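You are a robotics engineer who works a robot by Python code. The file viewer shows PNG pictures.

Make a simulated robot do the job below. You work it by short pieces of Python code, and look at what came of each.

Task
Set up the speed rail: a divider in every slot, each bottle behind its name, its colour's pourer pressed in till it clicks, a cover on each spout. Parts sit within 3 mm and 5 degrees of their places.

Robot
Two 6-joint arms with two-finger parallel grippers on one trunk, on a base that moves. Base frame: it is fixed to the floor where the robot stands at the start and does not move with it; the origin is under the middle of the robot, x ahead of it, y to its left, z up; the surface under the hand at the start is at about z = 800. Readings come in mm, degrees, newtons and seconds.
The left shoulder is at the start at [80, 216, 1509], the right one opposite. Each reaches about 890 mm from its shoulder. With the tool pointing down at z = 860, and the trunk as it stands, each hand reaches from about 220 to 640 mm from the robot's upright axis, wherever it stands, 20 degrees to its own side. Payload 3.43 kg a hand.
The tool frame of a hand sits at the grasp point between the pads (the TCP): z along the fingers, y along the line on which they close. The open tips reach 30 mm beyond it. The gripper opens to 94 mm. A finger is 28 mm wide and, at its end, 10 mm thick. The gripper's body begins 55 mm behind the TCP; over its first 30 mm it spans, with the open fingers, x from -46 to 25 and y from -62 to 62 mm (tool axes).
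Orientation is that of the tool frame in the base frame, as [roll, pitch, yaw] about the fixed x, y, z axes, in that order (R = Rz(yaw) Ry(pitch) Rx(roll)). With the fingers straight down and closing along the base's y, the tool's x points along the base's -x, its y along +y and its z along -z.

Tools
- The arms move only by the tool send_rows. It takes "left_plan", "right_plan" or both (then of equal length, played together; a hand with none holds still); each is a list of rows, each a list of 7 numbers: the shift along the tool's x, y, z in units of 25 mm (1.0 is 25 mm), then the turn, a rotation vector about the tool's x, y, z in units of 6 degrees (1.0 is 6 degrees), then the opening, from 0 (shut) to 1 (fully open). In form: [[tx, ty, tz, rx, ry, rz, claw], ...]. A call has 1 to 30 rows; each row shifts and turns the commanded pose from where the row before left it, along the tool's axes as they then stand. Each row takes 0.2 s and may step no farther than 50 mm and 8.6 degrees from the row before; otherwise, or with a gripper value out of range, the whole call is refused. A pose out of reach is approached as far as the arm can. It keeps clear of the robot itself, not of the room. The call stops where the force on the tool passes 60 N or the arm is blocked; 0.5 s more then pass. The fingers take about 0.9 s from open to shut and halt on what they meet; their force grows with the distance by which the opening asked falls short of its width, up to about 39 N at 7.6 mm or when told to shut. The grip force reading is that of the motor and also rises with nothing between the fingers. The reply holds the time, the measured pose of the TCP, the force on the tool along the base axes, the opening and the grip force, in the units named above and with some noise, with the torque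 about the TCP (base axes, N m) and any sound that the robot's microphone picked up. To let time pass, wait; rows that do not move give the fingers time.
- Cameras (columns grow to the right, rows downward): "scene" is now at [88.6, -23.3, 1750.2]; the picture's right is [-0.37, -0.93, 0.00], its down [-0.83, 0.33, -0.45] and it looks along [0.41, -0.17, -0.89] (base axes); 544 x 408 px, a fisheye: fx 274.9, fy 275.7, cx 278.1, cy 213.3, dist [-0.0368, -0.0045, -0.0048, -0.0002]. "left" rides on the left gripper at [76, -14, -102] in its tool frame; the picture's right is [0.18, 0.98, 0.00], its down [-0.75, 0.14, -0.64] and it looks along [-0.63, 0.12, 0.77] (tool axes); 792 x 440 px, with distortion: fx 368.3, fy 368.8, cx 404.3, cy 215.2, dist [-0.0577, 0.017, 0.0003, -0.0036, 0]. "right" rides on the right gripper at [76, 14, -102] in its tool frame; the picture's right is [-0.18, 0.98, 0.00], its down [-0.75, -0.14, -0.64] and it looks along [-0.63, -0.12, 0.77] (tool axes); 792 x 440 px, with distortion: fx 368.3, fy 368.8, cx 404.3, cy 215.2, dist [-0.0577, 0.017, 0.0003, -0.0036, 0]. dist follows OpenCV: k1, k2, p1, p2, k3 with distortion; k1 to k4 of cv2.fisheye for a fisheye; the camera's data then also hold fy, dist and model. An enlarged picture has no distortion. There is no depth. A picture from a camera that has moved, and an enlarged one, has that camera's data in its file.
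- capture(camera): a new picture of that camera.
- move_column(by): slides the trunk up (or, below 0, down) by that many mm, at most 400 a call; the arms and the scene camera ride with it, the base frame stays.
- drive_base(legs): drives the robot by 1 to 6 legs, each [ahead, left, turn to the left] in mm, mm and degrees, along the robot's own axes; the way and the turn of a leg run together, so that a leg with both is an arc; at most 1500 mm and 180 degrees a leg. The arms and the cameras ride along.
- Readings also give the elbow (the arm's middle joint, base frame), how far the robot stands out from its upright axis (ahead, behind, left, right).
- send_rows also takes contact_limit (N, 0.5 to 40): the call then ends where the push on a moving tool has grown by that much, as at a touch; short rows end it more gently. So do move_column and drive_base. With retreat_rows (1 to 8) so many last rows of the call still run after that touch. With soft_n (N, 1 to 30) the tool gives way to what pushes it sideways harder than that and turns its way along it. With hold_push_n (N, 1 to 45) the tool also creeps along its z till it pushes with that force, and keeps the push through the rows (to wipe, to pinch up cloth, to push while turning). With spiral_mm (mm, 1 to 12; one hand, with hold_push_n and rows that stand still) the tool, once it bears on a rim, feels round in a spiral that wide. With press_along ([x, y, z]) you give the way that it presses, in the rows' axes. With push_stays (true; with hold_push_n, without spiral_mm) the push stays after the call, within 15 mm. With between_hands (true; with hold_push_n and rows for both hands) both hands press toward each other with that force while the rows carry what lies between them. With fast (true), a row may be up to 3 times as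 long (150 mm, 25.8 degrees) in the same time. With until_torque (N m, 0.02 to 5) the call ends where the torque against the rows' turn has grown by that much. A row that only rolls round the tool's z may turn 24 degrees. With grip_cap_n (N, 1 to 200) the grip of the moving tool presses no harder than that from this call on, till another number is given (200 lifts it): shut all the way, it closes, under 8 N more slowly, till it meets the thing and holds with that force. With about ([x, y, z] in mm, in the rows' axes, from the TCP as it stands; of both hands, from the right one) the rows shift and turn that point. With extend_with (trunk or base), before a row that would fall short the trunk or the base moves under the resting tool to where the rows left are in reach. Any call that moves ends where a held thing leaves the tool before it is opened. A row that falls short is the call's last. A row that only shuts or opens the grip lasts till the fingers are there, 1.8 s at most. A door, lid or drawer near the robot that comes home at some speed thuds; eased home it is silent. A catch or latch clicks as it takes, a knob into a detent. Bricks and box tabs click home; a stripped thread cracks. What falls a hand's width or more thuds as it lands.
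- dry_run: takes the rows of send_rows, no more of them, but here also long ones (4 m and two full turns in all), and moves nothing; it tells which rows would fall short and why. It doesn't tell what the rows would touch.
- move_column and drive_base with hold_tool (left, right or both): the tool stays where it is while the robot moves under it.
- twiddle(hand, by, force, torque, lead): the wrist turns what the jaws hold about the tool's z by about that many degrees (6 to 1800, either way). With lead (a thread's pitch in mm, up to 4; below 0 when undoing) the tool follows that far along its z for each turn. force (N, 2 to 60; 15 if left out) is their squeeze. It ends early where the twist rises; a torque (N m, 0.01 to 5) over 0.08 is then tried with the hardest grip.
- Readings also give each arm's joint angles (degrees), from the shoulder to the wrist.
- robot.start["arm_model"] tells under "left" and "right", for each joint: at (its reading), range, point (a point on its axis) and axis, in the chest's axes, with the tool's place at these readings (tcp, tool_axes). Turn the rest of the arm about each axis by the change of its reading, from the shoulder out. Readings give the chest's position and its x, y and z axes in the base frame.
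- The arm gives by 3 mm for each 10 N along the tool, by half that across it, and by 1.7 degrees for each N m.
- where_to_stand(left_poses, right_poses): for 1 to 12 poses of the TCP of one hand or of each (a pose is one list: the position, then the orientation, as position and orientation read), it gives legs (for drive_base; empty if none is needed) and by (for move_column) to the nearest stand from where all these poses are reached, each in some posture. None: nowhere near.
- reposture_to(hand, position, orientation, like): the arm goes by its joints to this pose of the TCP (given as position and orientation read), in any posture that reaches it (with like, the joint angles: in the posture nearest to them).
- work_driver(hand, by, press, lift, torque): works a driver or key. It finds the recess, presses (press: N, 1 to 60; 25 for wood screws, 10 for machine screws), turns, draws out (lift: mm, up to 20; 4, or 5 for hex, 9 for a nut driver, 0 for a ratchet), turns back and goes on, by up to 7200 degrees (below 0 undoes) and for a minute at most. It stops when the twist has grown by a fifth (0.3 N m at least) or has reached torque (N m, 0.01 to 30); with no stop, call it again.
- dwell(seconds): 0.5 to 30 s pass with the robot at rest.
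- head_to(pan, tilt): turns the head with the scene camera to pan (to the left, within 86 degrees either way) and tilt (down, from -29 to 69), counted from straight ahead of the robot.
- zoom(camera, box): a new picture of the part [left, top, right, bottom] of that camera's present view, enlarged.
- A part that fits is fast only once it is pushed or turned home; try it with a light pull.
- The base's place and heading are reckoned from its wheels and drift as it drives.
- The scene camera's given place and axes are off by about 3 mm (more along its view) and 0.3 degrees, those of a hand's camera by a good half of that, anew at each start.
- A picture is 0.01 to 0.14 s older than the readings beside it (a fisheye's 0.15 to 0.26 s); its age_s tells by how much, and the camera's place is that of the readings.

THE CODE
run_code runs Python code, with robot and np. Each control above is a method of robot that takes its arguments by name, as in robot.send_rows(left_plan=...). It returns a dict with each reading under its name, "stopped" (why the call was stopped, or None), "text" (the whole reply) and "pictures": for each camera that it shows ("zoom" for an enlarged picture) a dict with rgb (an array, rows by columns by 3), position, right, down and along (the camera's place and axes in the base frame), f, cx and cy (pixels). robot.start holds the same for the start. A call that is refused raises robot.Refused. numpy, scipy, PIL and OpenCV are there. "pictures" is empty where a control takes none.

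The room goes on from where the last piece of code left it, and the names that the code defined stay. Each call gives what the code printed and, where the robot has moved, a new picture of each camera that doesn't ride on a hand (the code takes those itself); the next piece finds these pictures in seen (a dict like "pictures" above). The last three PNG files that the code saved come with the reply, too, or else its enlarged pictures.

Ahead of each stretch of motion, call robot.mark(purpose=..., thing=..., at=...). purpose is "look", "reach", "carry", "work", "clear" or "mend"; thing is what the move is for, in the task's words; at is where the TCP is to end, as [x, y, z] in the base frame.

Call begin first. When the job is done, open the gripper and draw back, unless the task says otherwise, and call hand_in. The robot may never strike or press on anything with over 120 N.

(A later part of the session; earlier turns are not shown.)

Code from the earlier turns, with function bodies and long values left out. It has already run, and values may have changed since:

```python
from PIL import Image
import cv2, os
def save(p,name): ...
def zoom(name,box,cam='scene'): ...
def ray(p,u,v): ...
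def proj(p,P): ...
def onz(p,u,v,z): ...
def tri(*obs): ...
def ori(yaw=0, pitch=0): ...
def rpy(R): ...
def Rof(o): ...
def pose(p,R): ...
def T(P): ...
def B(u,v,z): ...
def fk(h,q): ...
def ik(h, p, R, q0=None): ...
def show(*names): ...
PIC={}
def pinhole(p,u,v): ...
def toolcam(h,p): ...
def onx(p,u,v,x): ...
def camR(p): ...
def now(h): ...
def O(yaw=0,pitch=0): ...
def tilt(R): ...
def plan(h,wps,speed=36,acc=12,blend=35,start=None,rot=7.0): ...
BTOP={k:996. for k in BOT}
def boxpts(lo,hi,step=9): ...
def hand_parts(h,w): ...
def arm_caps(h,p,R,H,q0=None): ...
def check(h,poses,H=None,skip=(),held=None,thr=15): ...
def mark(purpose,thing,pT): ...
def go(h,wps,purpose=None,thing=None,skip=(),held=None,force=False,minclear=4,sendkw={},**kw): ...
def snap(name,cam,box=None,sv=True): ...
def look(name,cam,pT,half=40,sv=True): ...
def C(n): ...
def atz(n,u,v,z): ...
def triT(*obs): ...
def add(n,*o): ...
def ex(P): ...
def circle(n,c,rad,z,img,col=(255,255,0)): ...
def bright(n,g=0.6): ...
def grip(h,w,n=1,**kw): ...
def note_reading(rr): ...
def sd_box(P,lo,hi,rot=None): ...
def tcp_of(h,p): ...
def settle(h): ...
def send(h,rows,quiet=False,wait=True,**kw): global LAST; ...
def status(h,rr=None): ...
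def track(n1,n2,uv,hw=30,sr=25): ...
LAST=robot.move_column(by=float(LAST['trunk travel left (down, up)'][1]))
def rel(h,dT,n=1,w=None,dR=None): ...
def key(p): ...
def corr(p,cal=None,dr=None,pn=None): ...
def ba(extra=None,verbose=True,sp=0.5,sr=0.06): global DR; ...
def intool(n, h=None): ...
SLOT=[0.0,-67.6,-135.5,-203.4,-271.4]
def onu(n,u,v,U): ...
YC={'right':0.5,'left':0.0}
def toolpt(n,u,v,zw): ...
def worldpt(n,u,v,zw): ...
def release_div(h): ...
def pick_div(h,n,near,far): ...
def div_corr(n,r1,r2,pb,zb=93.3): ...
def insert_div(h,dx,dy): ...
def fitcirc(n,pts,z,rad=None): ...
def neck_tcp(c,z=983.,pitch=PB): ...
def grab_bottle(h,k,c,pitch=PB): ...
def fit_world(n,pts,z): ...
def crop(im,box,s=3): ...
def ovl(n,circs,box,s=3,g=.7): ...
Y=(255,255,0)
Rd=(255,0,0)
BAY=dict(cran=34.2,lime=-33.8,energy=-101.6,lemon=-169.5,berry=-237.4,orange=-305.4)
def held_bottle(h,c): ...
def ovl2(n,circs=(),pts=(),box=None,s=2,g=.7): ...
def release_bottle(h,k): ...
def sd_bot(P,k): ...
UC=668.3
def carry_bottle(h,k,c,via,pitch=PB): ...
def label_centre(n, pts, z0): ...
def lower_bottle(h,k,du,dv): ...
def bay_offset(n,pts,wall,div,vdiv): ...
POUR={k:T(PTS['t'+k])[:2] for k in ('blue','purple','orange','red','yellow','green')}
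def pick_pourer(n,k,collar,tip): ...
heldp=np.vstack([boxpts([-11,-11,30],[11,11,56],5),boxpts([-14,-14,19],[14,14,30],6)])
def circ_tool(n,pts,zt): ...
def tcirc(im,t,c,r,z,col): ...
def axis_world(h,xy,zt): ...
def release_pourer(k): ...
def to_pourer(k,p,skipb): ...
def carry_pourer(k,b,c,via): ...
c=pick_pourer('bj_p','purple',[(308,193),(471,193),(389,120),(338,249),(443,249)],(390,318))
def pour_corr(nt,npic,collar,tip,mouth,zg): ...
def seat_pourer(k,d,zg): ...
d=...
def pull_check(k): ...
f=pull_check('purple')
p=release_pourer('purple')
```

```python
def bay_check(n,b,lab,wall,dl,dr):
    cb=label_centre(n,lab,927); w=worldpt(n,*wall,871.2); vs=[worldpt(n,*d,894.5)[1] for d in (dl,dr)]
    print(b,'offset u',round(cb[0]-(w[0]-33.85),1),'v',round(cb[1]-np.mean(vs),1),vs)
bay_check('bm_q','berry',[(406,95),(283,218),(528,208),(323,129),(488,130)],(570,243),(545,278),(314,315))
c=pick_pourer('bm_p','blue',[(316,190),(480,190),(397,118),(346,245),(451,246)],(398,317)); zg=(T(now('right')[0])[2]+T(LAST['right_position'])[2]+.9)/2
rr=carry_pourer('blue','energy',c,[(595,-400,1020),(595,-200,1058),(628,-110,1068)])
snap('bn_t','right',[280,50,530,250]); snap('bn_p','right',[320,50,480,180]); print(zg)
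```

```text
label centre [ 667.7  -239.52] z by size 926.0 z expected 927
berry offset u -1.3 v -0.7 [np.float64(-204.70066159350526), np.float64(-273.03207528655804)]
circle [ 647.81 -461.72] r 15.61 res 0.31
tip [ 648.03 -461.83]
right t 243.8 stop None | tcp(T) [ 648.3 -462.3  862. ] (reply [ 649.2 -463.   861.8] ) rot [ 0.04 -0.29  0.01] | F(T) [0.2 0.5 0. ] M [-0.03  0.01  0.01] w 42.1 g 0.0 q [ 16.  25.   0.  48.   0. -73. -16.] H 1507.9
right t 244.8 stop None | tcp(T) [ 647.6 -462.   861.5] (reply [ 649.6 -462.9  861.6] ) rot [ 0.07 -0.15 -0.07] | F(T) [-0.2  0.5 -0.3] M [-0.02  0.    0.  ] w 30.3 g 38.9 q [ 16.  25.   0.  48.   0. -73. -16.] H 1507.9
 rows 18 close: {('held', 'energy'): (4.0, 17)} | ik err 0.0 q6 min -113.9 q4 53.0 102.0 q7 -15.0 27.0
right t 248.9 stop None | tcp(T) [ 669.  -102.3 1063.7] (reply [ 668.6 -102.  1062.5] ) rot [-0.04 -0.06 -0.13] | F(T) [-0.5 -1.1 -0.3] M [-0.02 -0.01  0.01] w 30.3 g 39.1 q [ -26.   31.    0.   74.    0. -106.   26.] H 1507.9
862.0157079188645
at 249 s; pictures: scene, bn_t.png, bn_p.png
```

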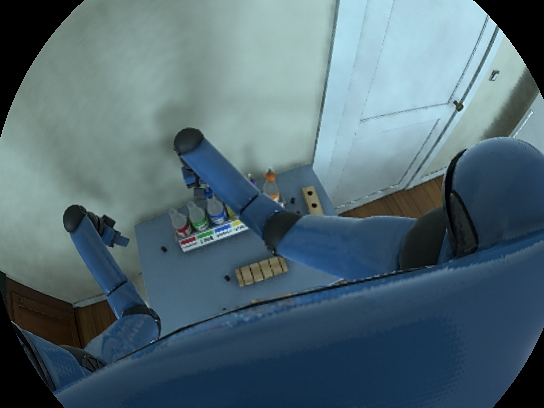

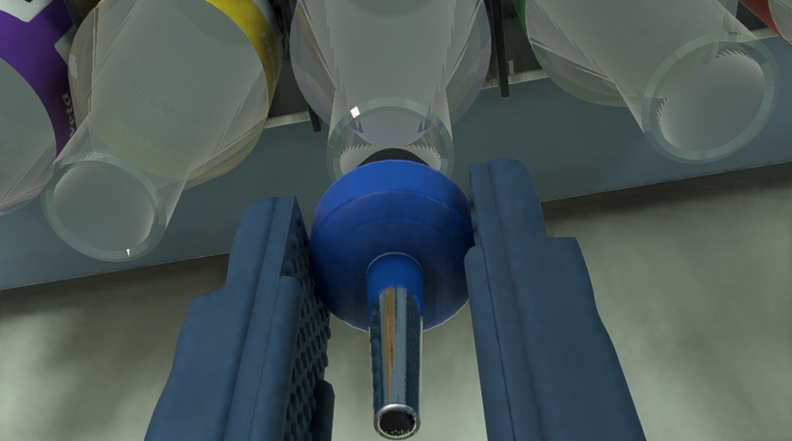

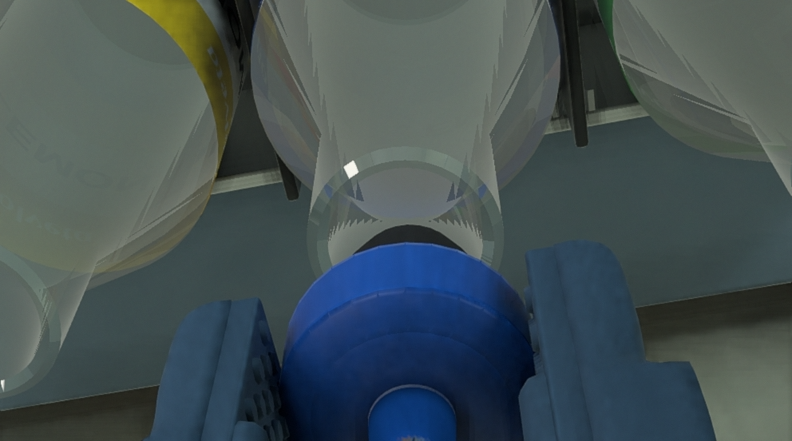

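```python
d,ax=pour_corr('bn_t','bn_p',[(310,257),(477,250),(396,191),(340,316),(453,315)],(397,421),[(306,243),(504,240),(404,146),(335,173),(476,174)],zg)
d=d+[-0.7,0.3]; assert np.abs(d).max()<4
rr=seat_pourer('blue',d,zg)
assert 'snap' in rr['text']
f=pull_check('blue'); assert f<-1.6
p=release_pourer('blue'); BTOP['energy']=1054
snap('bo_q','right',[300,0,500,180])
def back_to_pourer(k,p,b):
    c=POUR[k]; mid=[((p[0]-3,p[1],1060),),((p[0]-85,p[1]-10,1052),)]
    return go('right',mid+[((c[0]+15,c[1]+25,985),O(0,0)),((c[0],c[1],945),),((c[0],c[1],892),O(0,0),48)],'reach',k+' pourer',skip=(('finger',b),),blend=35)
rr=back_to_pourer('yellow',p,'energy')
look('bo_p','right',(*POUR['yellow'],850),40)
```

```text
collar [-1.07  0.43] 15.48 tip [-1.08  0.56] mouth [1.14 0.  ] 14.22 zm 62.1 -> tool shift [ 2.21 -0.46]
right t 251.1 stop stopped in row 5 (right hand): the force on the tool changed by as much as was asked; the commanded pose now lies on the row's line, as far along as the tool got | tcp(T) [ 667.5 -102.9 1035.7] (reply [ 667.1 -102.9 1034.9] ) rot [-0.06 -0.06 -0.09] | F(T) [-0.1  0.   0.9] M [-0.01  0.    0.01] w 30.3 g 39.4 q [ -26.   30.    0.   71.    0. -101.   26.] H 1507.8
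    ["stopped in row 5 (right hand): the force on the tool changed by as much as was asked; the commanded pose now lies on the row's line, as far along as the tool got"]
right t 252.3 stop None | tcp(T) [ 667.1 -102.2 1034.7] (reply [ 667.  -101.9 1033.1] ) rot [ 0.02 -0.39 -0.11] | F(T) [-1.7 -1.8 22.9] M [-0.04  0.17  0.01] w 30.3 g 38.8 q [ -26.   31.    0.   70.    0. -100.   26.] H 1508.6
    ['heard: snap']
right t 253.4 stop None | tcp(T) [ 665.6 -102.9 1035. ] (reply [ 666.6 -101.9 1034.4] ) rot [-0.04  0.11 -0.06] | F(T) [-0.   1.  -3.4] M [0.   0.02 0.  ] w 30.3 g 38.6 q [ -26.   30.    0.   71.    0. -101.   26.] H 1507.8
pull -3.4
 rows 18 close: {} | ik err 0.0 q6 min -112.6 q4 73.0 118.0 q7 -22.0 28.0
right t 258.2 stop None | tcp(T) [ 426.6 -432.6  891.9] (reply [ 425.9 -433.4  891.5] ) rot [ 0.32  0.06 -0.01] | F(T) [ 0.1 -0.5 -0.5] M [-0.01 -0.04  0.01] w 50.4 g 0.1 q [ 23. -14.   0. 102.   0. -88. -23.] H 1507.9
at 258 s; pictures: scene, bo_q.png, bo_p.png
```

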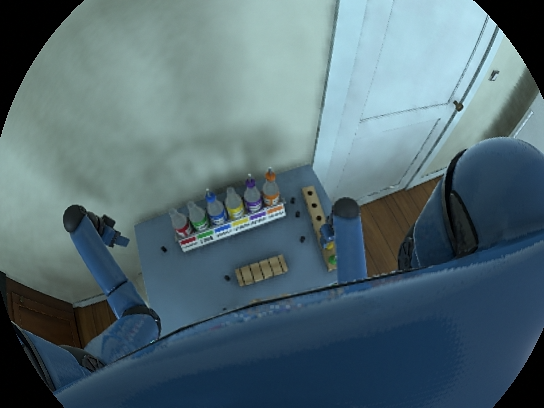

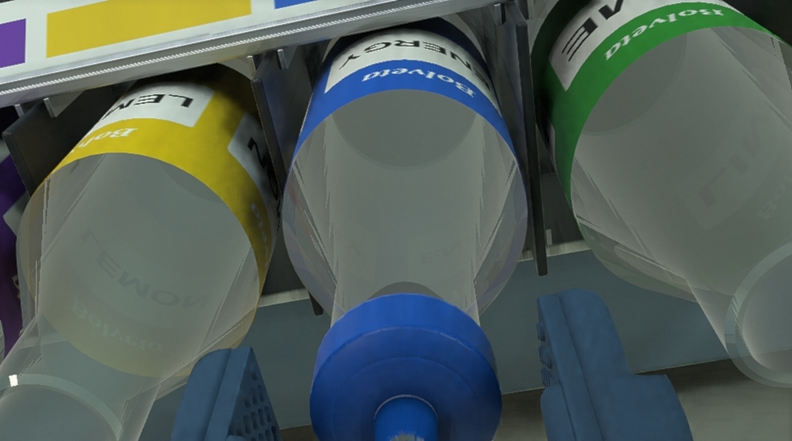

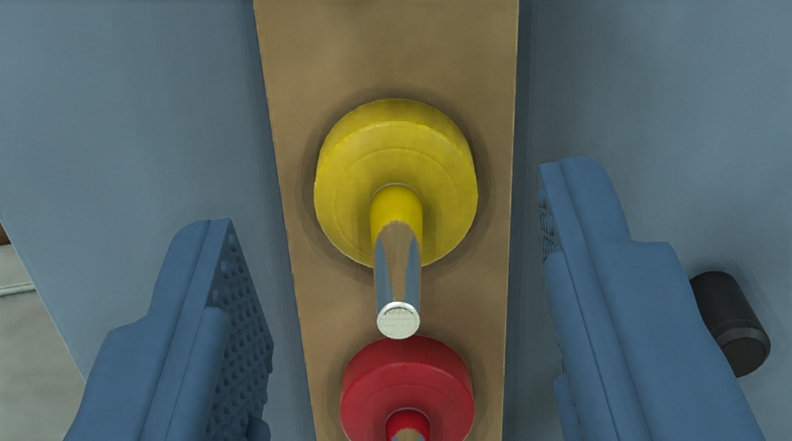

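```python
bay_check('bo_q','energy',[(405,89),(283,213),(528,203),(322,124),(488,124)],(570,241),(542,275),(318,314))
c=pick_pourer('bo_p','yellow',[(314,194),(478,194),(396,121),(344,249),(450,249)],(398,320)); zg=(T(now('right')[0])[2]+T(LAST['right_position'])[2]+.9)/2
rr=carry_pourer('yellow','lemon',c,[(520,-280,1025),(618,-175,1068)])
snap('bp_t','right',[280,50,530,250]); snap('bp_p','right',[320,50,480,180]); print(zg)
```

```text
label centre [ 668.06 -102.62] z by size 927.1 z expected 927
energy offset u -2.1 v -0.5 [np.float64(-68.66565253515536), np.float64(-135.52838019110993)]
circle [ 426.71 -432.01] r 15.69 res 0.3
tip [ 426.98 -432.25]
right t 260.2 stop None | tcp(T) [ 426.5 -431.1  861.9] (reply [ 426.  -430.1  859.5] ) rot [0.23 0.19 0.03] | F(T) [-0.8  0.7 -0.1] M [ 0.    0.01 -0.03] w 42.4 g 0.0 q [ 22. -13.   0.  95.   0. -82. -22.] H 1507.9
right t 261.2 stop None | tcp(T) [ 426.6 -431.1  861.5] (reply [ 426.2 -430.1  859.1] ) rot [0.23 0.22 0.04] | F(T) [ 0.7 -0.4  0.5] M [0.02 0.01 0.03] w 30.4 g 38.8 q [ 22. -13.   0.  95.   0. -82. -22.] H 1507.9
 rows 16 close: {('held', 'lemon'): (4.0, 15)} | ik err 0.0 q6 min -114.4 q4 82.0 116.0 q7 -22.0 20.0
right t 265.0 stop None | tcp(T) [ 667.6 -168.6 1059.9] (reply [ 666.8 -167.  1059.8] ) rot [-0.12 -0.13 -0.1 ] | F(T) [-0.1  0.1  0.2] M [-0.04  0.01  0.02] w 30.4 g 39.0 q [ -19.   27.    0.   81.   -0. -108.   19.] H 1507.9
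860.7482613902578
at 265 s; pictures: scene, bp_t.png, bp_p.png
```

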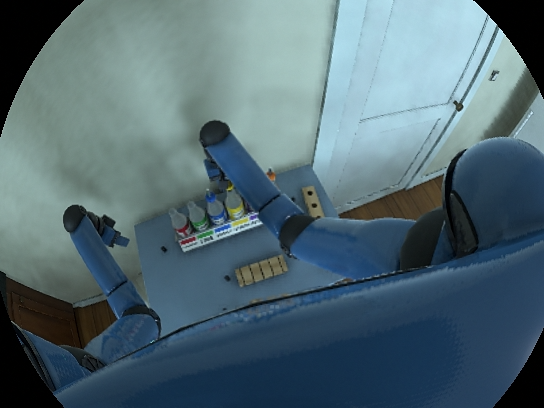

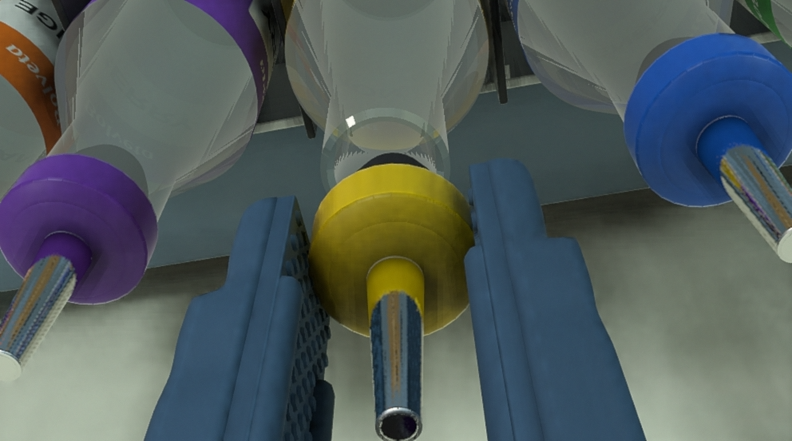

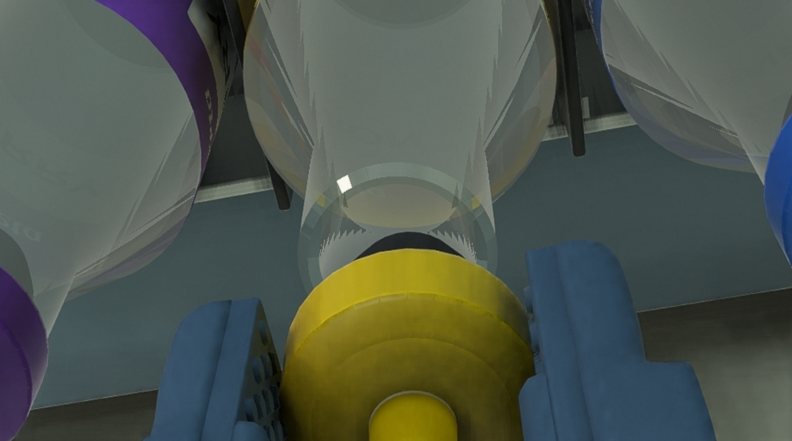

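```python
def wproj(n,P):
    h=PIC[n]['cam']; p,R=tcp_of(h,PIC[n]); X=(np.array([B(*q) for q in np.atleast_2d(P)])-p)@R+[0,YC[h],0]; return np.atleast_2d(proj(intool(n),X))
def draw(n,curves,box=None,s=2,g=.7):
    Hh,Ww=PIC[n]['rgb'].shape[:2]; box=box or [0,0,Ww,Hh]; im=np.ascontiguousarray(crop(bright(n,g),box,s))
    for P,col in curves:
        for q in (wproj(n,P)-box[:2]+.5)*s-.5:
            if abs(q).max()<5000: cv2.circle(im,(int(round(q[0]*16)),int(round(q[1]*16))),14,col,-1,cv2.LINE_AA,4)
    return im
def ring(c,r,z,n=60): a=np.linspace(0,2*np.pi,n); return np.c_[c[0]+r*np.cos(a),c[1]+r*np.sin(a),np.full(n,z)]
def line(a,b,n=60): return np.linspace(a,b,n)
for pt in [(280,50),(497,6),(400,23),(100,83)]: print(worldpt('bo_q',*pt,871.2))
for pt in [(570,241),(280,293)]: print(worldpt('bo_q',*pt,871.2))
im=draw('bo_q',[(ring((668.06,-102.6),29.4,927),Y),(line((636.3,-200,871.2),(636.3,-40,871.2)),Rd),(line((704,-200,871.2),(704,-40,871.2)),Rd)],[230,0,620,340],3)
Image.fromarray(im).save('o1.png')
```

```text
[ 636.25 -131.17  871.2 ]
[636.65 -72.15 871.2 ]
[635.86 -98.01 871.2 ]
[ 635.07 -182.39  871.2 ]
[704.04 -57.28 871.2 ]
[ 704.2 -150.3  871.2]
at 265 s; pictures: o1.png
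```

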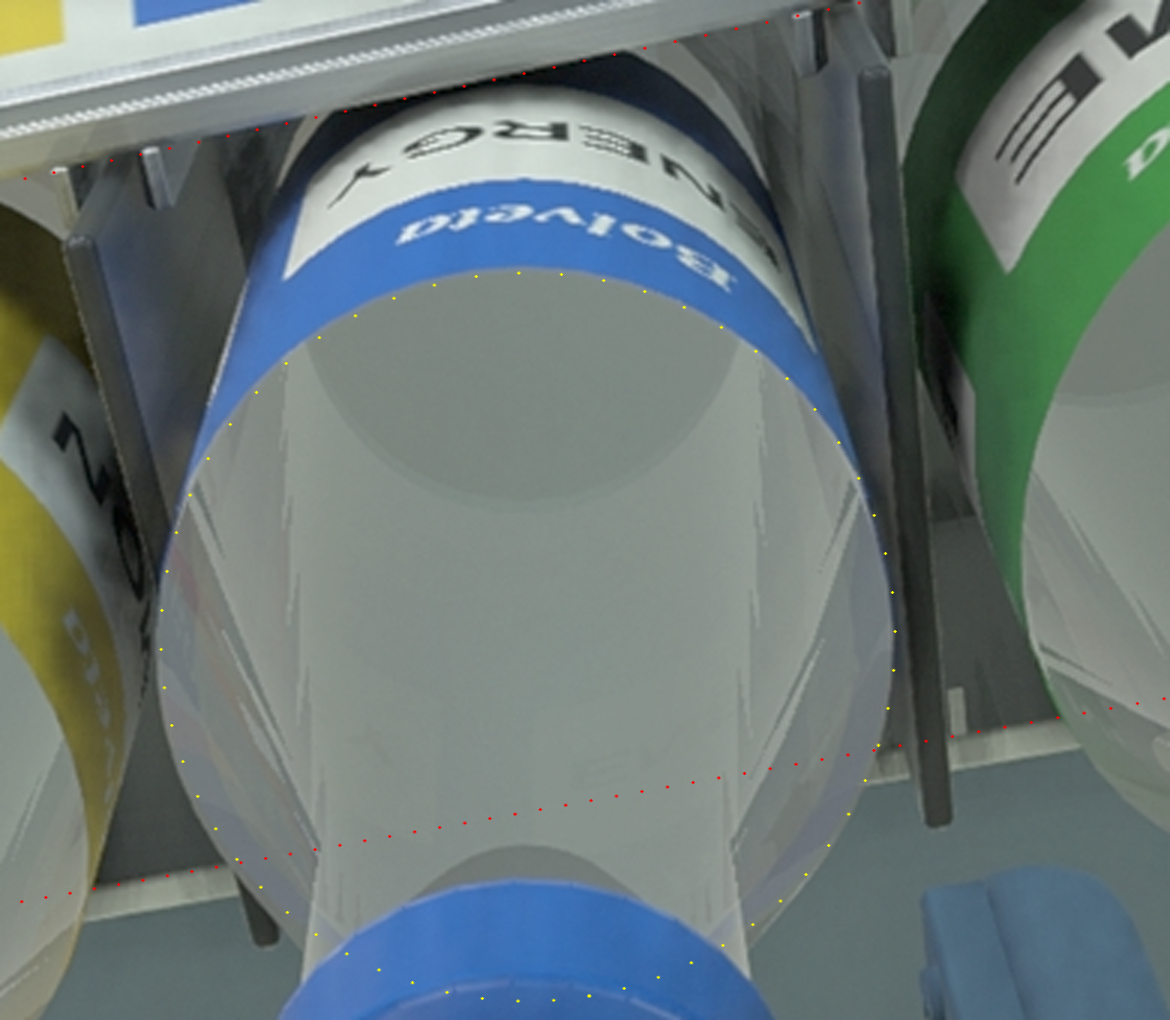

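```python
for n,m,w in (('bn_p',[(306,243),(504,240),(404,146),(335,173),(476,174)],(620,108)),('bk_p',[(300,246),(498,242),(398,149),(329,176),(470,177)],(600,110)),('be_p',[(296,232),(492,228),(393,136),(325,163),(465,164)],(610,104)),('bp_p',[(298,260),(498,256),(397,162),(328,189),(470,191)],(610,116))):
    c=fitcirc(n,m,1001.5); ww=worldpt(n,*w,871.2); print(n,'offset u',round(c[0]-ww[0]+33.85,1),ww)
im=draw('bn_p',[(ring(fitcirc('bn_p',[(306,243),(504,240),(404,146),(335,173),(476,174)],1001.5),14,1001.5),Y),(ring((668,-102.3),29.4,927,90),Rd)],[200,0,680,300],2); Image.fromarray(im).save('o1.png')
print([atz('bb_s',*q,1001.5)[:2].round(1).tolist() for q in [(93,314),(171,289),(248,263),(321,238),(394,213),(467,188)]])
print([atz('av_s',*q,1001.5)[:2].round(1).tolist() for q in [(88,292),(204,254),(319,215),(430,178)]], atz('av_s',115,452,871.2),atz('av_s',530,207,871.2))
```

```text
circle [ 667.96 -102.83] r 14.24 res 0.01
bn_p offset u -2.7 [704.52 -57.27 871.2 ]
circle [ 668.24 -236.94] r 14.19 res 0.01
bk_p offset u -1.9 [ 703.99 -194.79  871.2 ]
circle [ 666.3  -305.23] r 14.14 res 0.07
be_p offset u -2.4 [ 702.58 -260.45  871.2 ]
circle [ 667.15 -170.29] r 14.17 res 0.06
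bp_p offset u -2.4 [ 703.36 -126.69  871.2 ]
circle [ 667.96 -102.83] r 14.24 res 0.01
[[668.1, 33.7], [667.0, -33.2], [667.1, -101.4], [667.6, -167.8], [668.1, -236.0], [668.6, -306.1]]
[[668.4, 33.9], [667.8, -33.0], [668.0, -101.3], [667.9, -168.8]] [631.93  72.   871.2 ] [ 702.48 -230.21  871.2 ]
at 265 s; pictures: o1.png
```

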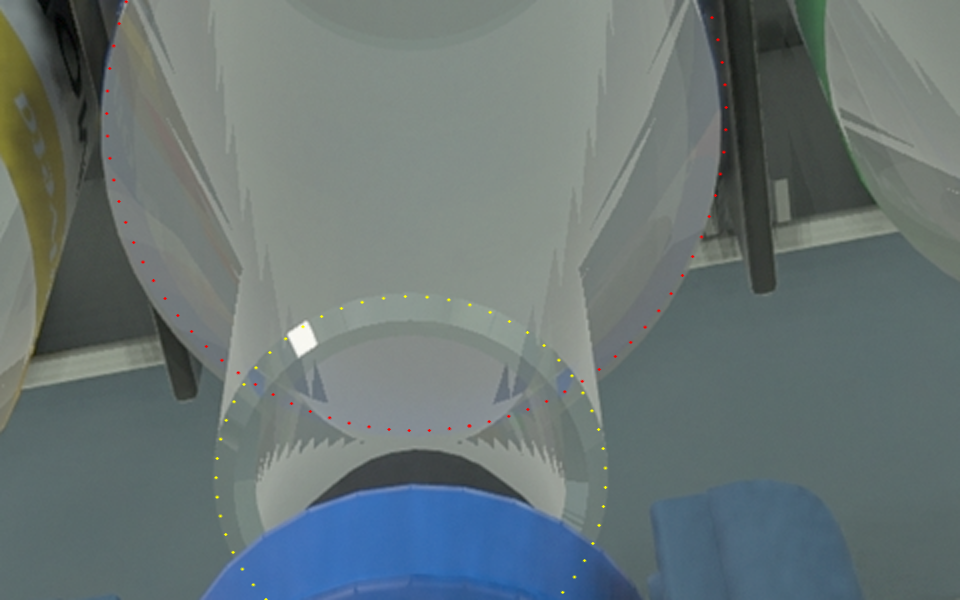

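```python
snap('bq_a','left',[200,60,360,200]); snap('bq_b','left',[150,140,300,255])
look('bq_c','left',(660,60,860),60,sv=False)
```

```text
at 265 s; pictures: bq_a.png, bq_b.png
```

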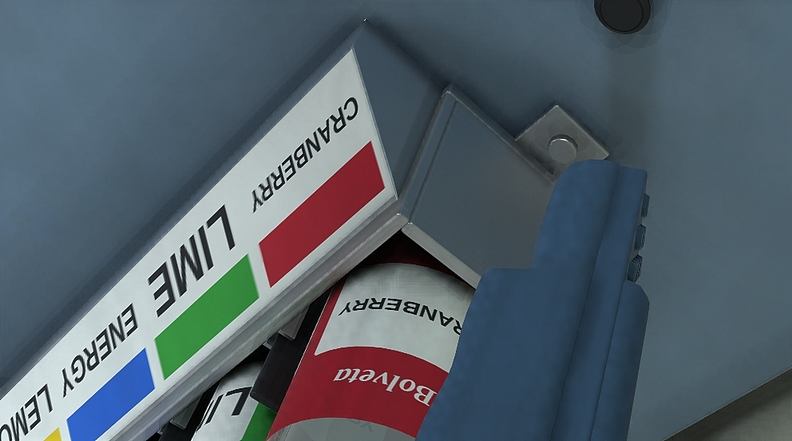

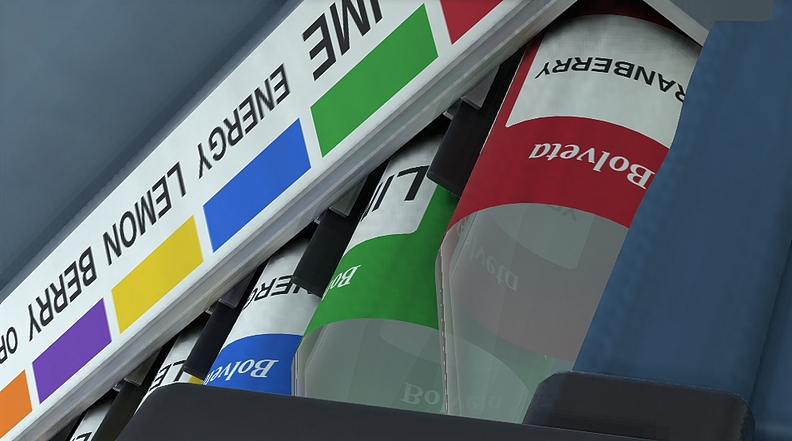

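```python
def wray(n,u,v):
    h=PIC[n]['cam']; p,R=tcp_of(h,PIC[n]); o,d=ray(intool(n),u,v); return T(p+R@o),T(R@d)
def u_at(n,uv,V): o,d=wray(n,*uv); return o+d*(V-o[1])/d[1]
print('corner top',u_at('bq_a',(399,214),71.6),'bottom',u_at('bq_a',(446,90),71.6),'inner',u_at('bq_a',(402,228),67.0), worldpt('bq_a',402,228,871.2))
print('front inner edge',[worldpt('bq_b',*q,871.2) for q in [(500,62),(380,160),(270,255),(160,352)]])
for k,V,pts in (('cran',33.6,[(522,62),(490,135),(455,212)]),('lime',-33.3,[(380,180),(343,256),(308,327)]),('energy',-102.1,[(262,277),(235,325),(207,380)])):
    out=[]
    for q in pts:
        o,d=wray('bq_b',*q); d2=d[:2]/np.linalg.norm(d[:2]); nrm=np.array([-d2[1],d2[0]])
        out.append(round(o[0]+(29.4-nrm[1]*(V-o[1]))/nrm[0],1))
    print(k,out)
Image.fromarray(draw('bq_b',[(ring((667.5,33.6),29.4,927),Y),(ring((667.5,-33.3),29.4,927),Y),(ring((667.5,-102.1),29.4,927),Y),(line((634.7,67,871.2),(634.7,-300,871.2),90),Rd)],[100,0,792,441],2)).save('o1.png')
```

```text
corner top [632.12  71.6  869.76] bottom [630.96  71.6  806.1 ] inner [636.05  67.   868.36] [635.09  69.3  871.2 ]
front inner edge [array([634.21,  23.44, 871.2 ]), array([633.55, -33.83, 871.2 ]), array([633.96, -97.59, 871.2 ]), array([ 634.92, -174.52,  871.2 ])]
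cran [np.float64(666.8), np.float64(666.9), np.float64(666.6)]
lime [np.float64(666.1), np.float64(666.3), np.float64(666.4)]
energy [np.float64(665.9), np.float64(665.7), np.float64(666.1)]
at 265 s; pictures: o1.png
```

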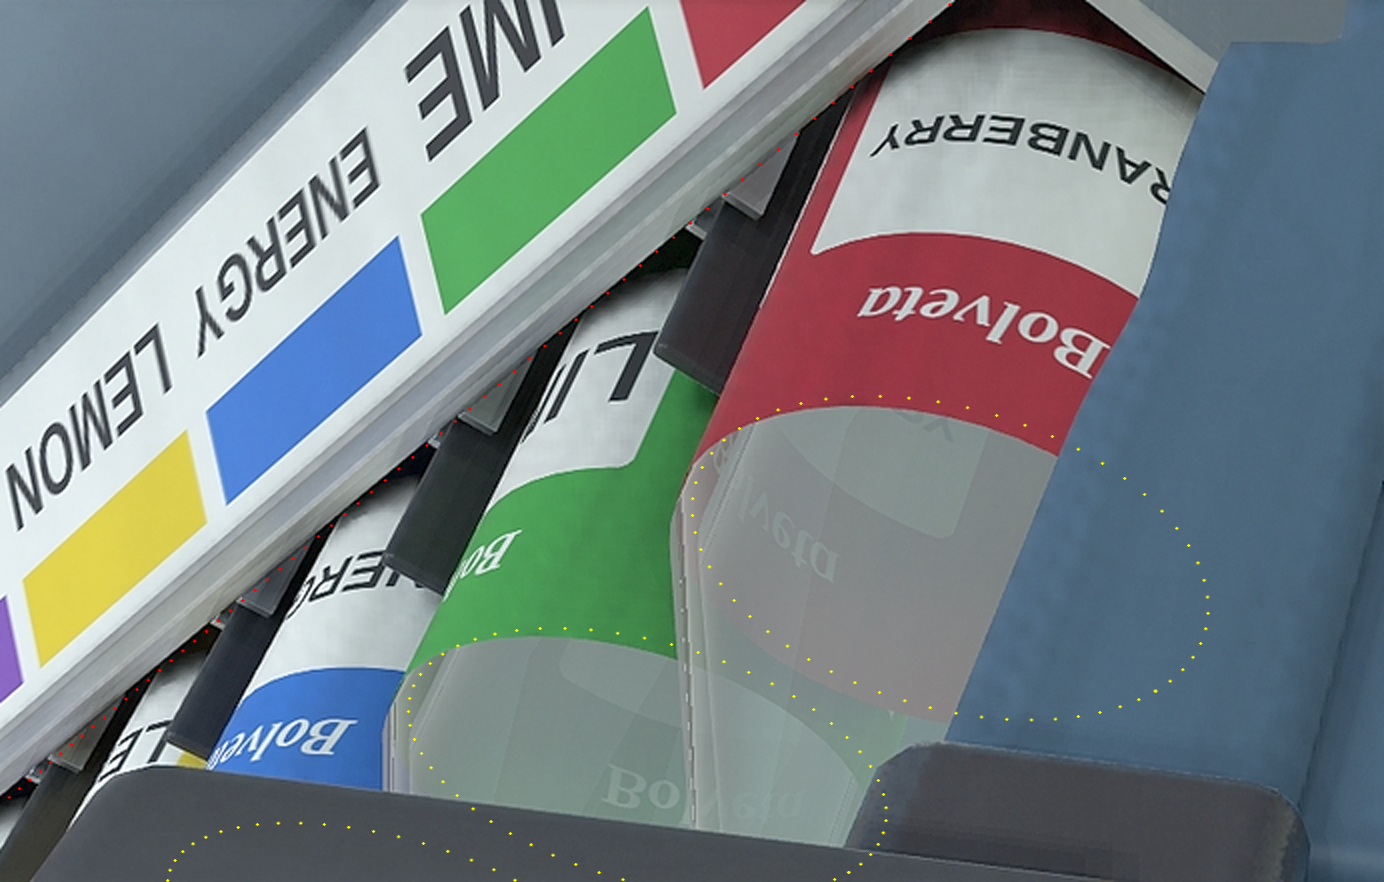

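```python
d,ax=pour_corr('bp_t','bp_p',[(310,260),(477,253),(396,195),(340,320),(453,319)],(399,425),[(298,260),(498,256),(397,162),(328,189),(470,191)],zg)
d=d+[-0.3,0.2]; assert np.abs(d).max()<4
rr=seat_pourer('yellow',d,zg)
assert 'snap' in rr['text']
def pull_shift(k,du,dv):
    p=T(now('right')[0]); mark('work',k+' pourer',(p[0]+du,p[1]+dv,p[2]+2))
    rr=send('right',rel('right',(0,0,14),2)+rel('right',(du,dv,0))+rel('right',(0,0,0),2)); f=rr['right_ft_force'][2]; print('pull',f); return f
f=pull_shift('yellow',2.2,0.4); assert f<-1.6
snap('br_q','right',[300,0,500,180])
```

```text
collar [-1.1   0.43] 15.42 tip [-0.71  0.91] mouth [ 0.4  -1.14] 14.2 zm 58.8 -> tool shift [ 1.4  -1.69]
right t 266.7 stop None | tcp(T) [ 667.1 -169.2 1033.7] (reply [ 667.4 -170.3 1033.8] ) rot [-0.02 -0.37 -0.01] | F(T) [ 1.1 -1.1  6.1] M [-0.02  0.   -0.04] w 30.4 g 38.8 q [ -19.   26.    0.   78.   -0. -104.   19.] H 1508.8
right t 267.8 stop None | tcp(T) [ 666.2 -170.9 1034.2] (reply [ 666.8 -170.2 1033.7] ) rot [ 0.01 -0.64 -0.07] | F(T) [-0.8  0.2 28.6] M [0.01 0.12 0.02] w 30.4 g 39.1 q [ -19.   26.    0.   78.    0. -103.   19.] H 1508.7
    ['heard: snap']
right t 268.9 stop None | tcp(T) [ 668.8 -169.6 1032.7] (reply [ 668.4 -170.  1033. ] ) rot [ 0.03 -0.16 -0.  ] | F(T) [0.5 2.  4.3] M [0.12 0.01 0.02] w 30.4 g 38.8 q [ -19.   26.    0.   78.    0. -104.   19.] H 1508.8
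pull 4.3
Traceback (most recent call last):
  File "code104", line 9, in <module>
    f=pull_shift('yellow',2.2,0.4); assert f<-1.6
                                           ^^^^^^
AssertionError
at 269 s; pictures: scene
```

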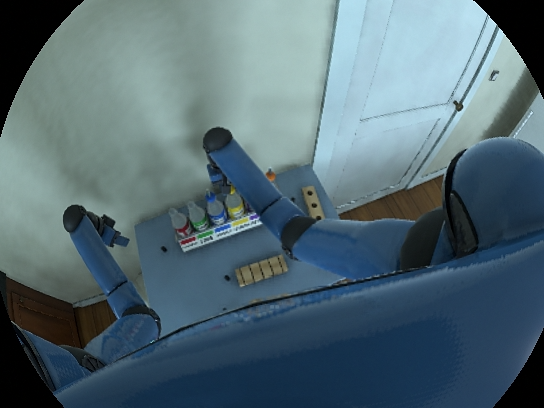

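```python
rr=send('right',rel('right',(0,0,4.8),1)+rel('right',(0,0,0),3))
snap('br_q','right',[300,0,500,180])
```

```text
right t 269.8 stop None | tcp(T) [ 668.5 -171.2 1034.9] (reply [ 668.8 -171.7 1034.7] ) rot [-0.07 -0.07 -0.  ] | F(T) [ 1.   0.8 -2.8] M [ 0.01 -0.    0.02] w 30.4 g 39.5 q [ -19.   26.    0.   78.   -0. -104.   19.] H 1508.5
at 270 s; pictures: scene, br_q.png
```

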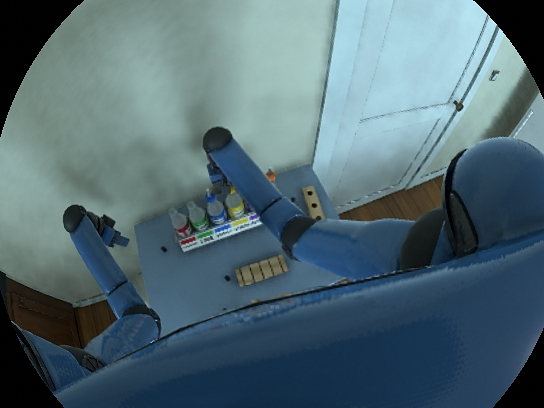

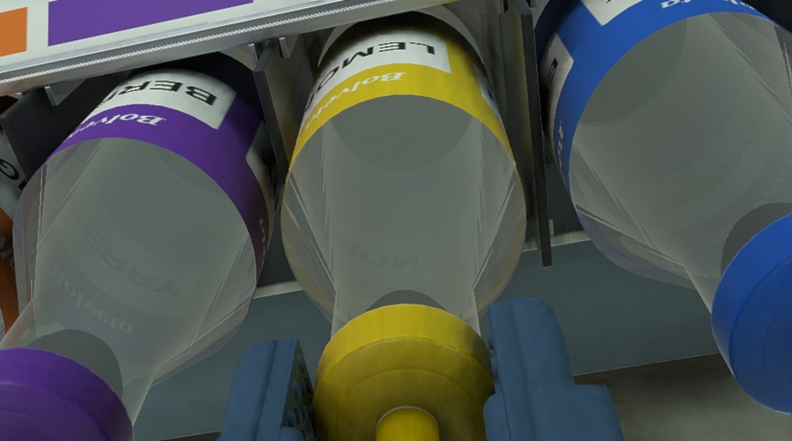

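```python
def bay_check(n,b,lab,wall,divs,lift=0):
    cb=label_centre(n,lab,928.5+lift); w=worldpt(n,*wall,871.2); e=[worldpt(n,*d,894.5)[1]-SLOT[i] for d,i in divs]
    o=np.array([cb[0]-(w[0]-33.85),cb[1]-np.mean(e)-BAY[b]]); print(b,'offset',o.round(1),'div errs',np.round(e,1)); return o
o=bay_check('br_q','lemon',[(404,94),(281,217),(527,207),(321,128),(487,129)],(572,232),[((546,265),2),((258,71),3)],1)
print(worldpt('br_q',283,38,871.2))
```

```text
label centre [ 669.6  -171.61] z by size 929.8 z expected 929.5
lemon offset [ 0.6 -2.3] div errs [-0.2  0.5]
[ 634.84 -198.28  871.2 ]
at 270 s; pictures: none, as the robot has not moved
```

```python
def release_pourer(k,du=0,dv=0,dz=-2.2):
    p=T(now('right')[0]); mark('clear',k+' pourer',(p[0],p[1],1060))
    rows=(rel('right',(du,dv,0)) if abs(du)+abs(dv)>0 else [])+rel('right',(0,0,dz))+rel('right',(0,0,0),1,w=46)
    send('right',rows,quiet=True); return T(now('right')[0])
p=release_pourer('yellow',-0.3,2.1); BTOP['lemon']=1054
snap('bs_q','right',[300,0,500,180])
rr=back_to_pourer('red',p,'lemon')
look('bs_p','right',(*POUR['red'],850),40)
```

```text
rows 16 close: {} | ik err 0.0 q6 min -113.1 q4 81.0 111.0 q7 -20.0 21.0
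right t 274.7 stop None | tcp(T) [ 484.  -440.7  890.6] (reply [ 483.6 -439.3  890.5] ) rot [ 0.24 -0.02 -0.04] | F(T) [ 1.   0.7 -1.1] M [-0.01  0.03 -0.05] w 50.3 g 0.0 q [ 20.  -6.   0.  94.   0. -88. -20.] H 1508.5
at 275 s; pictures: scene, bs_q.png, bs_p.png
```

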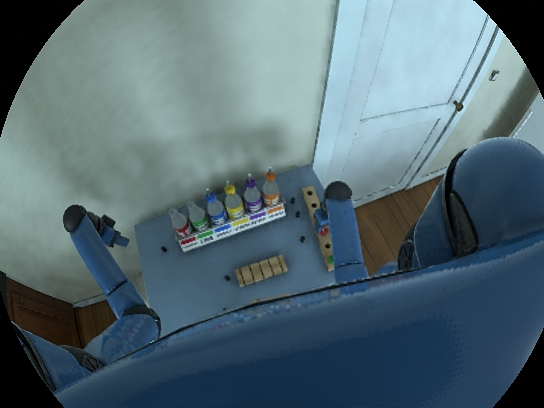

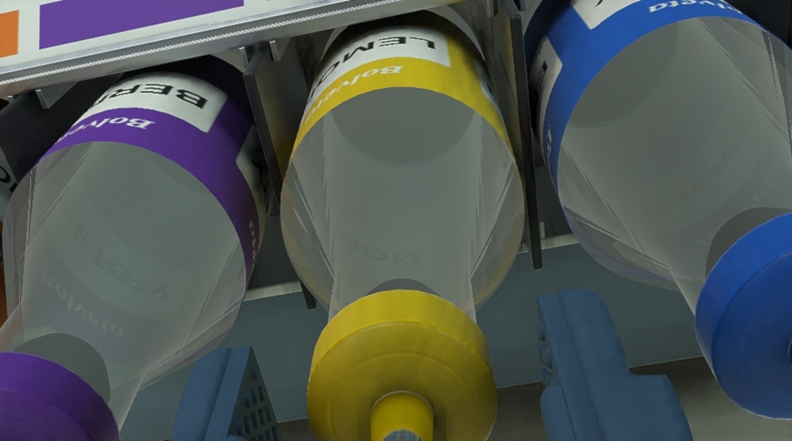

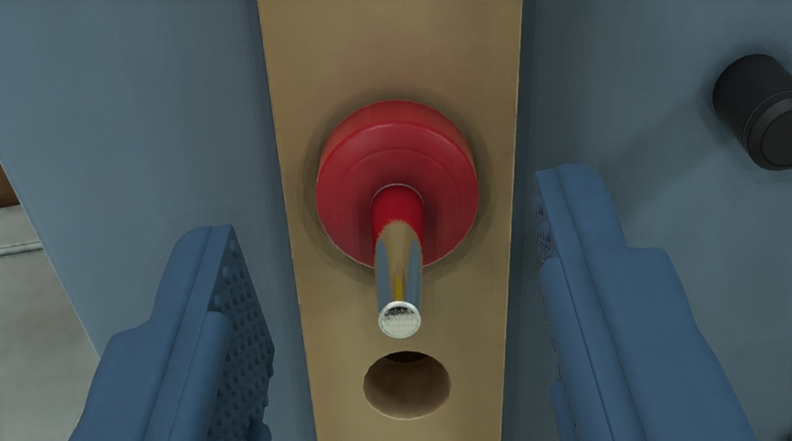

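```python
o=bay_check('bs_q','lemon',[(402,87),(281,210),(526,200),(320,122),(485,122)],(565,235),[((537,268),2),((311,308),3)])
o=bay_check('bo_q','energy',[(405,89),(283,213),(528,203),(322,124),(488,124)],(570,241),[((542,275),1),((318,314),2)])
o=bay_check('bm_q','berry',[(406,95),(283,218),(528,208),(323,129),(488,130)],(570,243),[((545,278),3),((314,315),4)])
o=bay_check('bi_p','orange',[(403,92),(279,215),(526,205),(320,125),(485,127)],(570,241),[((541,272),4)])
c=pick_pourer('bs_p','red',[(316,196),(479,196),(397,124),(346,251),(451,251)],(400,319)); zg=(T(now('right')[0])[2]+T(LAST['right_position'])[2]+.9)/2
rr=carry_pourer('red','cran',c,[(540,-230,1030),(605,10,1068)])
snap('bt_t','right',[280,50,530,250]); snap('bt_p','right',[320,50,480,180]); print(zg)
```

```text
label centre [ 667.74 -168.91] z by size 929.2 z expected 928.5
lemon offset [-1.5  0.7] div errs [-0.1 -0.1]
label centre [ 667.77 -102.57] z by size 927.1 z expected 928.5
energy offset [-2.4 -0.4] div errs [-1.1 -0. ]
label centre [ 667.42 -239.47] z by size 926.0 z expected 928.5
berry offset [-1.5 -0.6] div errs [-1.3 -1.6]
label centre [ 667.22 -305.89] z by size 927.2 z expected 928.5
orange offset [-1.3 -0.2] div errs [-0.3]
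circle [ 482.82 -439.36] r 15.63 res 0.34
tip [ 482.6  -439.49]
right t 276.7 stop None | tcp(T) [ 482.1 -439.8  860.7] (reply [ 482.3 -440.   860.3] ) rot [ 0.24 -0.    0.02] | F(T) [-0.3 -0.1 -0.5] M [-0.01  0.    0.03] w 41.9 g 0.1 q [ 20.  -5.   0.  87.   0. -82. -20.] H 1508.5
right t 277.8 stop None | tcp(T) [ 482.  -439.6  860.8] (reply [ 482.2 -439.7  860.5] ) rot [0.24 0.03 0.02] | F(T) [-0.3  0.1  0.9] M [-0.02  0.    0.  ] w 30.0 g 39.1 q [ 20.  -5.   0.  87.   0. -82. -20.] H 1508.5
 rows 21 close: {('held', 'cran'): (4.0, 20)} | ik err 0.0 q6 min -112.4 q4 48.0 111.0 q7 -20.0 39.0
right t 282.4 stop None | tcp(T) [ 668.4   34.4 1058.3] (reply [ 669.3   36.1 1058.3] ) rot [-0.21 -0.11  0.01] | F(T) [-0.1  0.  -1.4] M [0.   0.02 0.  ] w 30.0 g 39.5 q [-38.  46.   0.  46.  -0. -93.  38.] H 1508.5
861.1234810750666
at 282 s; pictures: scene, bt_t.png, bt_p.png
```

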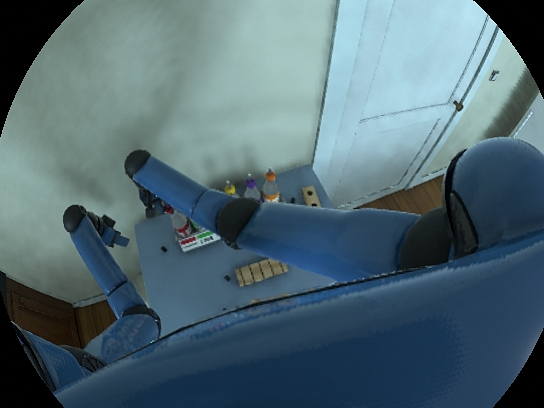

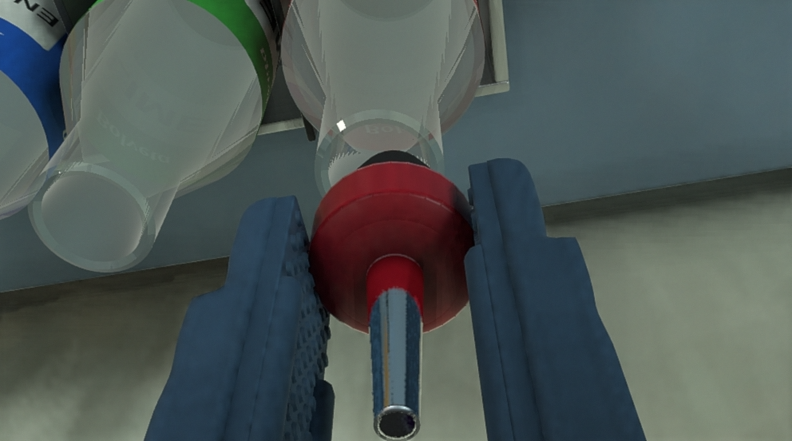

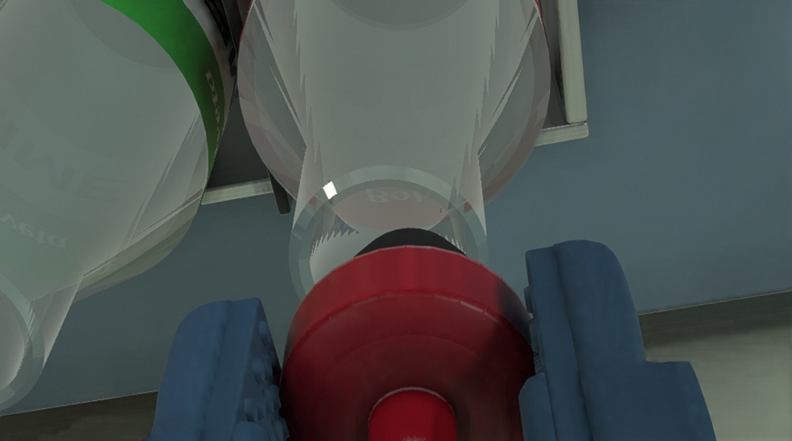

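```python
def seat_pourer(k,d,zg):
    p,R=now('right'); dT=T(R@np.array([d[0],d[1],0])); dT[2]=-1; p=T(p); zs=1001.5+zg-829
    mark('carry',k+' pourer',(p[0]+dT[0],p[1]+dT[1],zs+2))
    rr=send('right',rel('right',dT)+rel('right',(0,0,zs-p[2]-5),4),contact_limit=8)
    z=T(now('right')[0])[2]
    if z>zs+5: raise RuntimeError('stopped high')
    mark('work',k+' pourer',(p[0]+dT[0],p[1]+dT[1],zs))
    return send('right',rel('right',(0,0,-12),4),contact_limit=30)
def pull_shift(k,du,dv):
    p=T(now('right')[0]); mark('work',k+' pourer',(p[0]+du,p[1]+dv,p[2]+2)); up=0.52*(LAST['right_ft_force'][2]+2.6)+2.5
    rr=send('right',rel('right',(0,0,up),2)+rel('right',(0,0,0))+rel('right',(du,dv,0))+rel('right',(0,0,0),2)); f=rr['right_ft_force'][2]; print('pull',f); return f
d,ax=pour_corr('bt_t','bt_p',[(310,258),(477,251),(396,193),(340,318),(453,317)],(397,423),[(289,266),(488,262),(387,165),(319,194),(460,195)],zg)
d=d+[-0.3,0.2]; assert np.abs(d).max()<4
rr=seat_pourer('red',d,zg)
assert 'snap' in rr['text']
f=pull_shift('red',1.8,0.6); assert f<-1.6
snap('bu_q','right',[300,0,500,180]); snap('bu_b','left',[150,140,300,255])
```

```text
collar [-0.92  0.46] 15.42 tip [-0.63  0.63] mouth [ 0.91 -2.37] 14.02 zm 57.2 -> tool shift [ 1.76 -2.87]
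right t 284.6 stop stopped in row 5 (right hand): the force on the tool changed by as much as was asked; the commanded pose now lies on the row's line, as far along as the tool got | tcp(T) [ 667.3   34.6 1034.7] (reply [ 667.5   33.5 1035.3] ) rot [-0.31 -0.22  0.08] | F(T) [-0.6 -0.3  1.9] M [-0.02 -0.01 -0.01] w 30.0 g 39.6 q [-37.  47.   0.  42.  -0. -88.  37.] H 1508.4
    ["stopped in row 5 (right hand): the force on the tool changed by as much as was asked; the commanded pose now lies on the row's line, as far along as the tool got"]
right t 285.8 stop None | tcp(T) [ 666.7   33.5 1034. ] (reply [ 666.8   33.7 1033.3] ) rot [-0.08 -0.41 -0.1 ] | F(T) [ 0.  -2.6 20.3] M [-0.06  0.11 -0.02] w 30.0 g 39.3 q [-37.  47.   0.  40.  -0. -87.  37.] H 1508.6
    ['heard: snap']
right t 287.1 stop None | tcp(T) [ 668.6   33.3 1036.2] (reply [ 669.2   33.9 1036.8] ) rot [-0.32 -0.07  0.06] | F(T) [-0.6 -0.3 -2.9] M [ 0.02  0.03 -0.01] w 30.0 g 38.8 q [-37.  47.   0.  42.  -0. -88.  37.] H 1508.2
pull -2.9
at 287 s; pictures: scene, bu_q.png, bu_b.png
```

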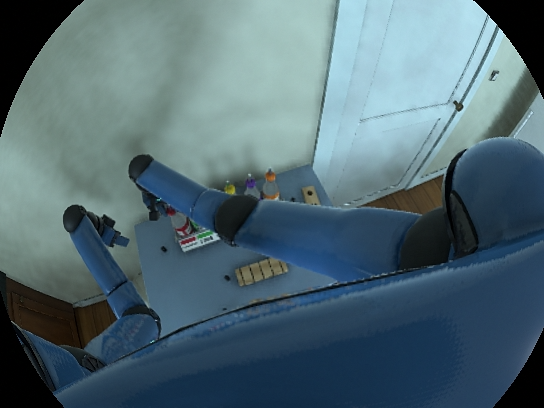

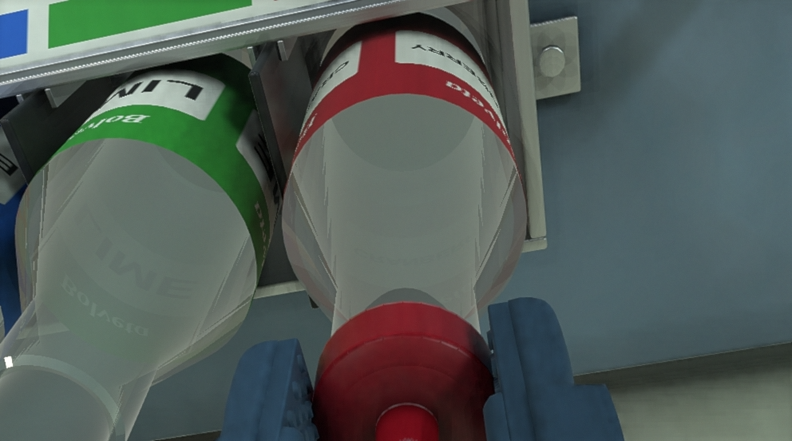

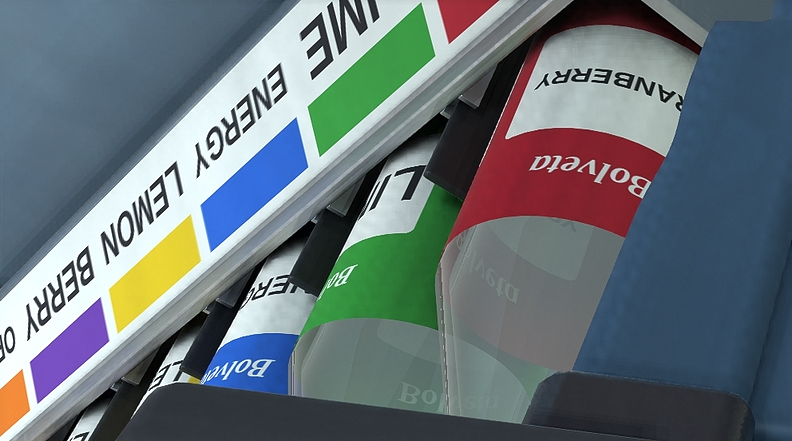

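```python
o=bay_check('bu_q','cran',[(404,93),(282,217),(527,207),(321,128),(487,128)],(275,285),[((253,73),0)],2.5); print(worldpt('bu_q',547,248,871.2),worldpt('bu_q',280,41,871.2))
def side(n,V,pts):
    out=[]
    for q in pts:
        o,d=wray(n,*q); d2=d[:2]/np.linalg.norm(d[:2]); nrm=np.array([-d2[1],d2[0]]); out.append(round(float(o[0]+(29.4-nrm[1]*(V-o[1]))/nrm[0]),1))
    return out
print(side('bu_b',34,[(529,60),(492,142),(456,222)]),side('bu_b',-33.3,[(378,180),(305,327)]), side('bu_b',-102.1,[(260,277),(204,380)]))
```

```text
label centre [669.6   32.52] z by size 930.1 z expected 931.0
cran offset [-0.2 -1. ] div errs [-0.7]
[707.12  71.02 871.2 ] [635.81   4.19 871.2 ]
[668.5, 668.2, 668.0] [666.1, 666.2] [666.0, 665.9]
at 287 s; pictures: none, as the robot has not moved
```

```python
p=release_pourer('red',0,0.8,-3.6); BTOP['cran']=1054
snap('bv_q','right',[300,0,500,180])
c=POUR['green']
rr=go('right',[((p[0]-3,p[1],1060),),((p[0]-85,p[1]-10,1052),),((c[0]+30,c[1]+40,975),O(0,0)),((c[0],c[1],940),),((c[0],c[1],892),O(0,0),48)],'reach','green pourer',skip=(('finger','cran'),),blend=35,speed=40)
look('bv_p','right',(*POUR['green'],850),40)
```

```text
rows 20 close: {} | ik err 0.0 q6 min -110.4 q4 45.0 122.0 q7 -26.0 41.0
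right t 292.1 stop None | tcp(T) [ 379.1 -414.5  944. ] (reply [ 380.6 -413.5  943.7] ) rot [0.36 0.27 0.03] | F(T) [ 0.3 -0.5  0.1] M [ 0.03  0.01 -0.02] w 46.2 g 0.0 q [ 23. -23.   0. 118.   0. -95. -23.] H 1507.9
    ["right hand out of reach, approached as far as the arm can: row 17 (row 17: the arm would meet the robot's body; short by 4.0 mm and 0.0 degrees)"]
at 292 s; pictures: scene, bv_q.png, bv_p.png
```

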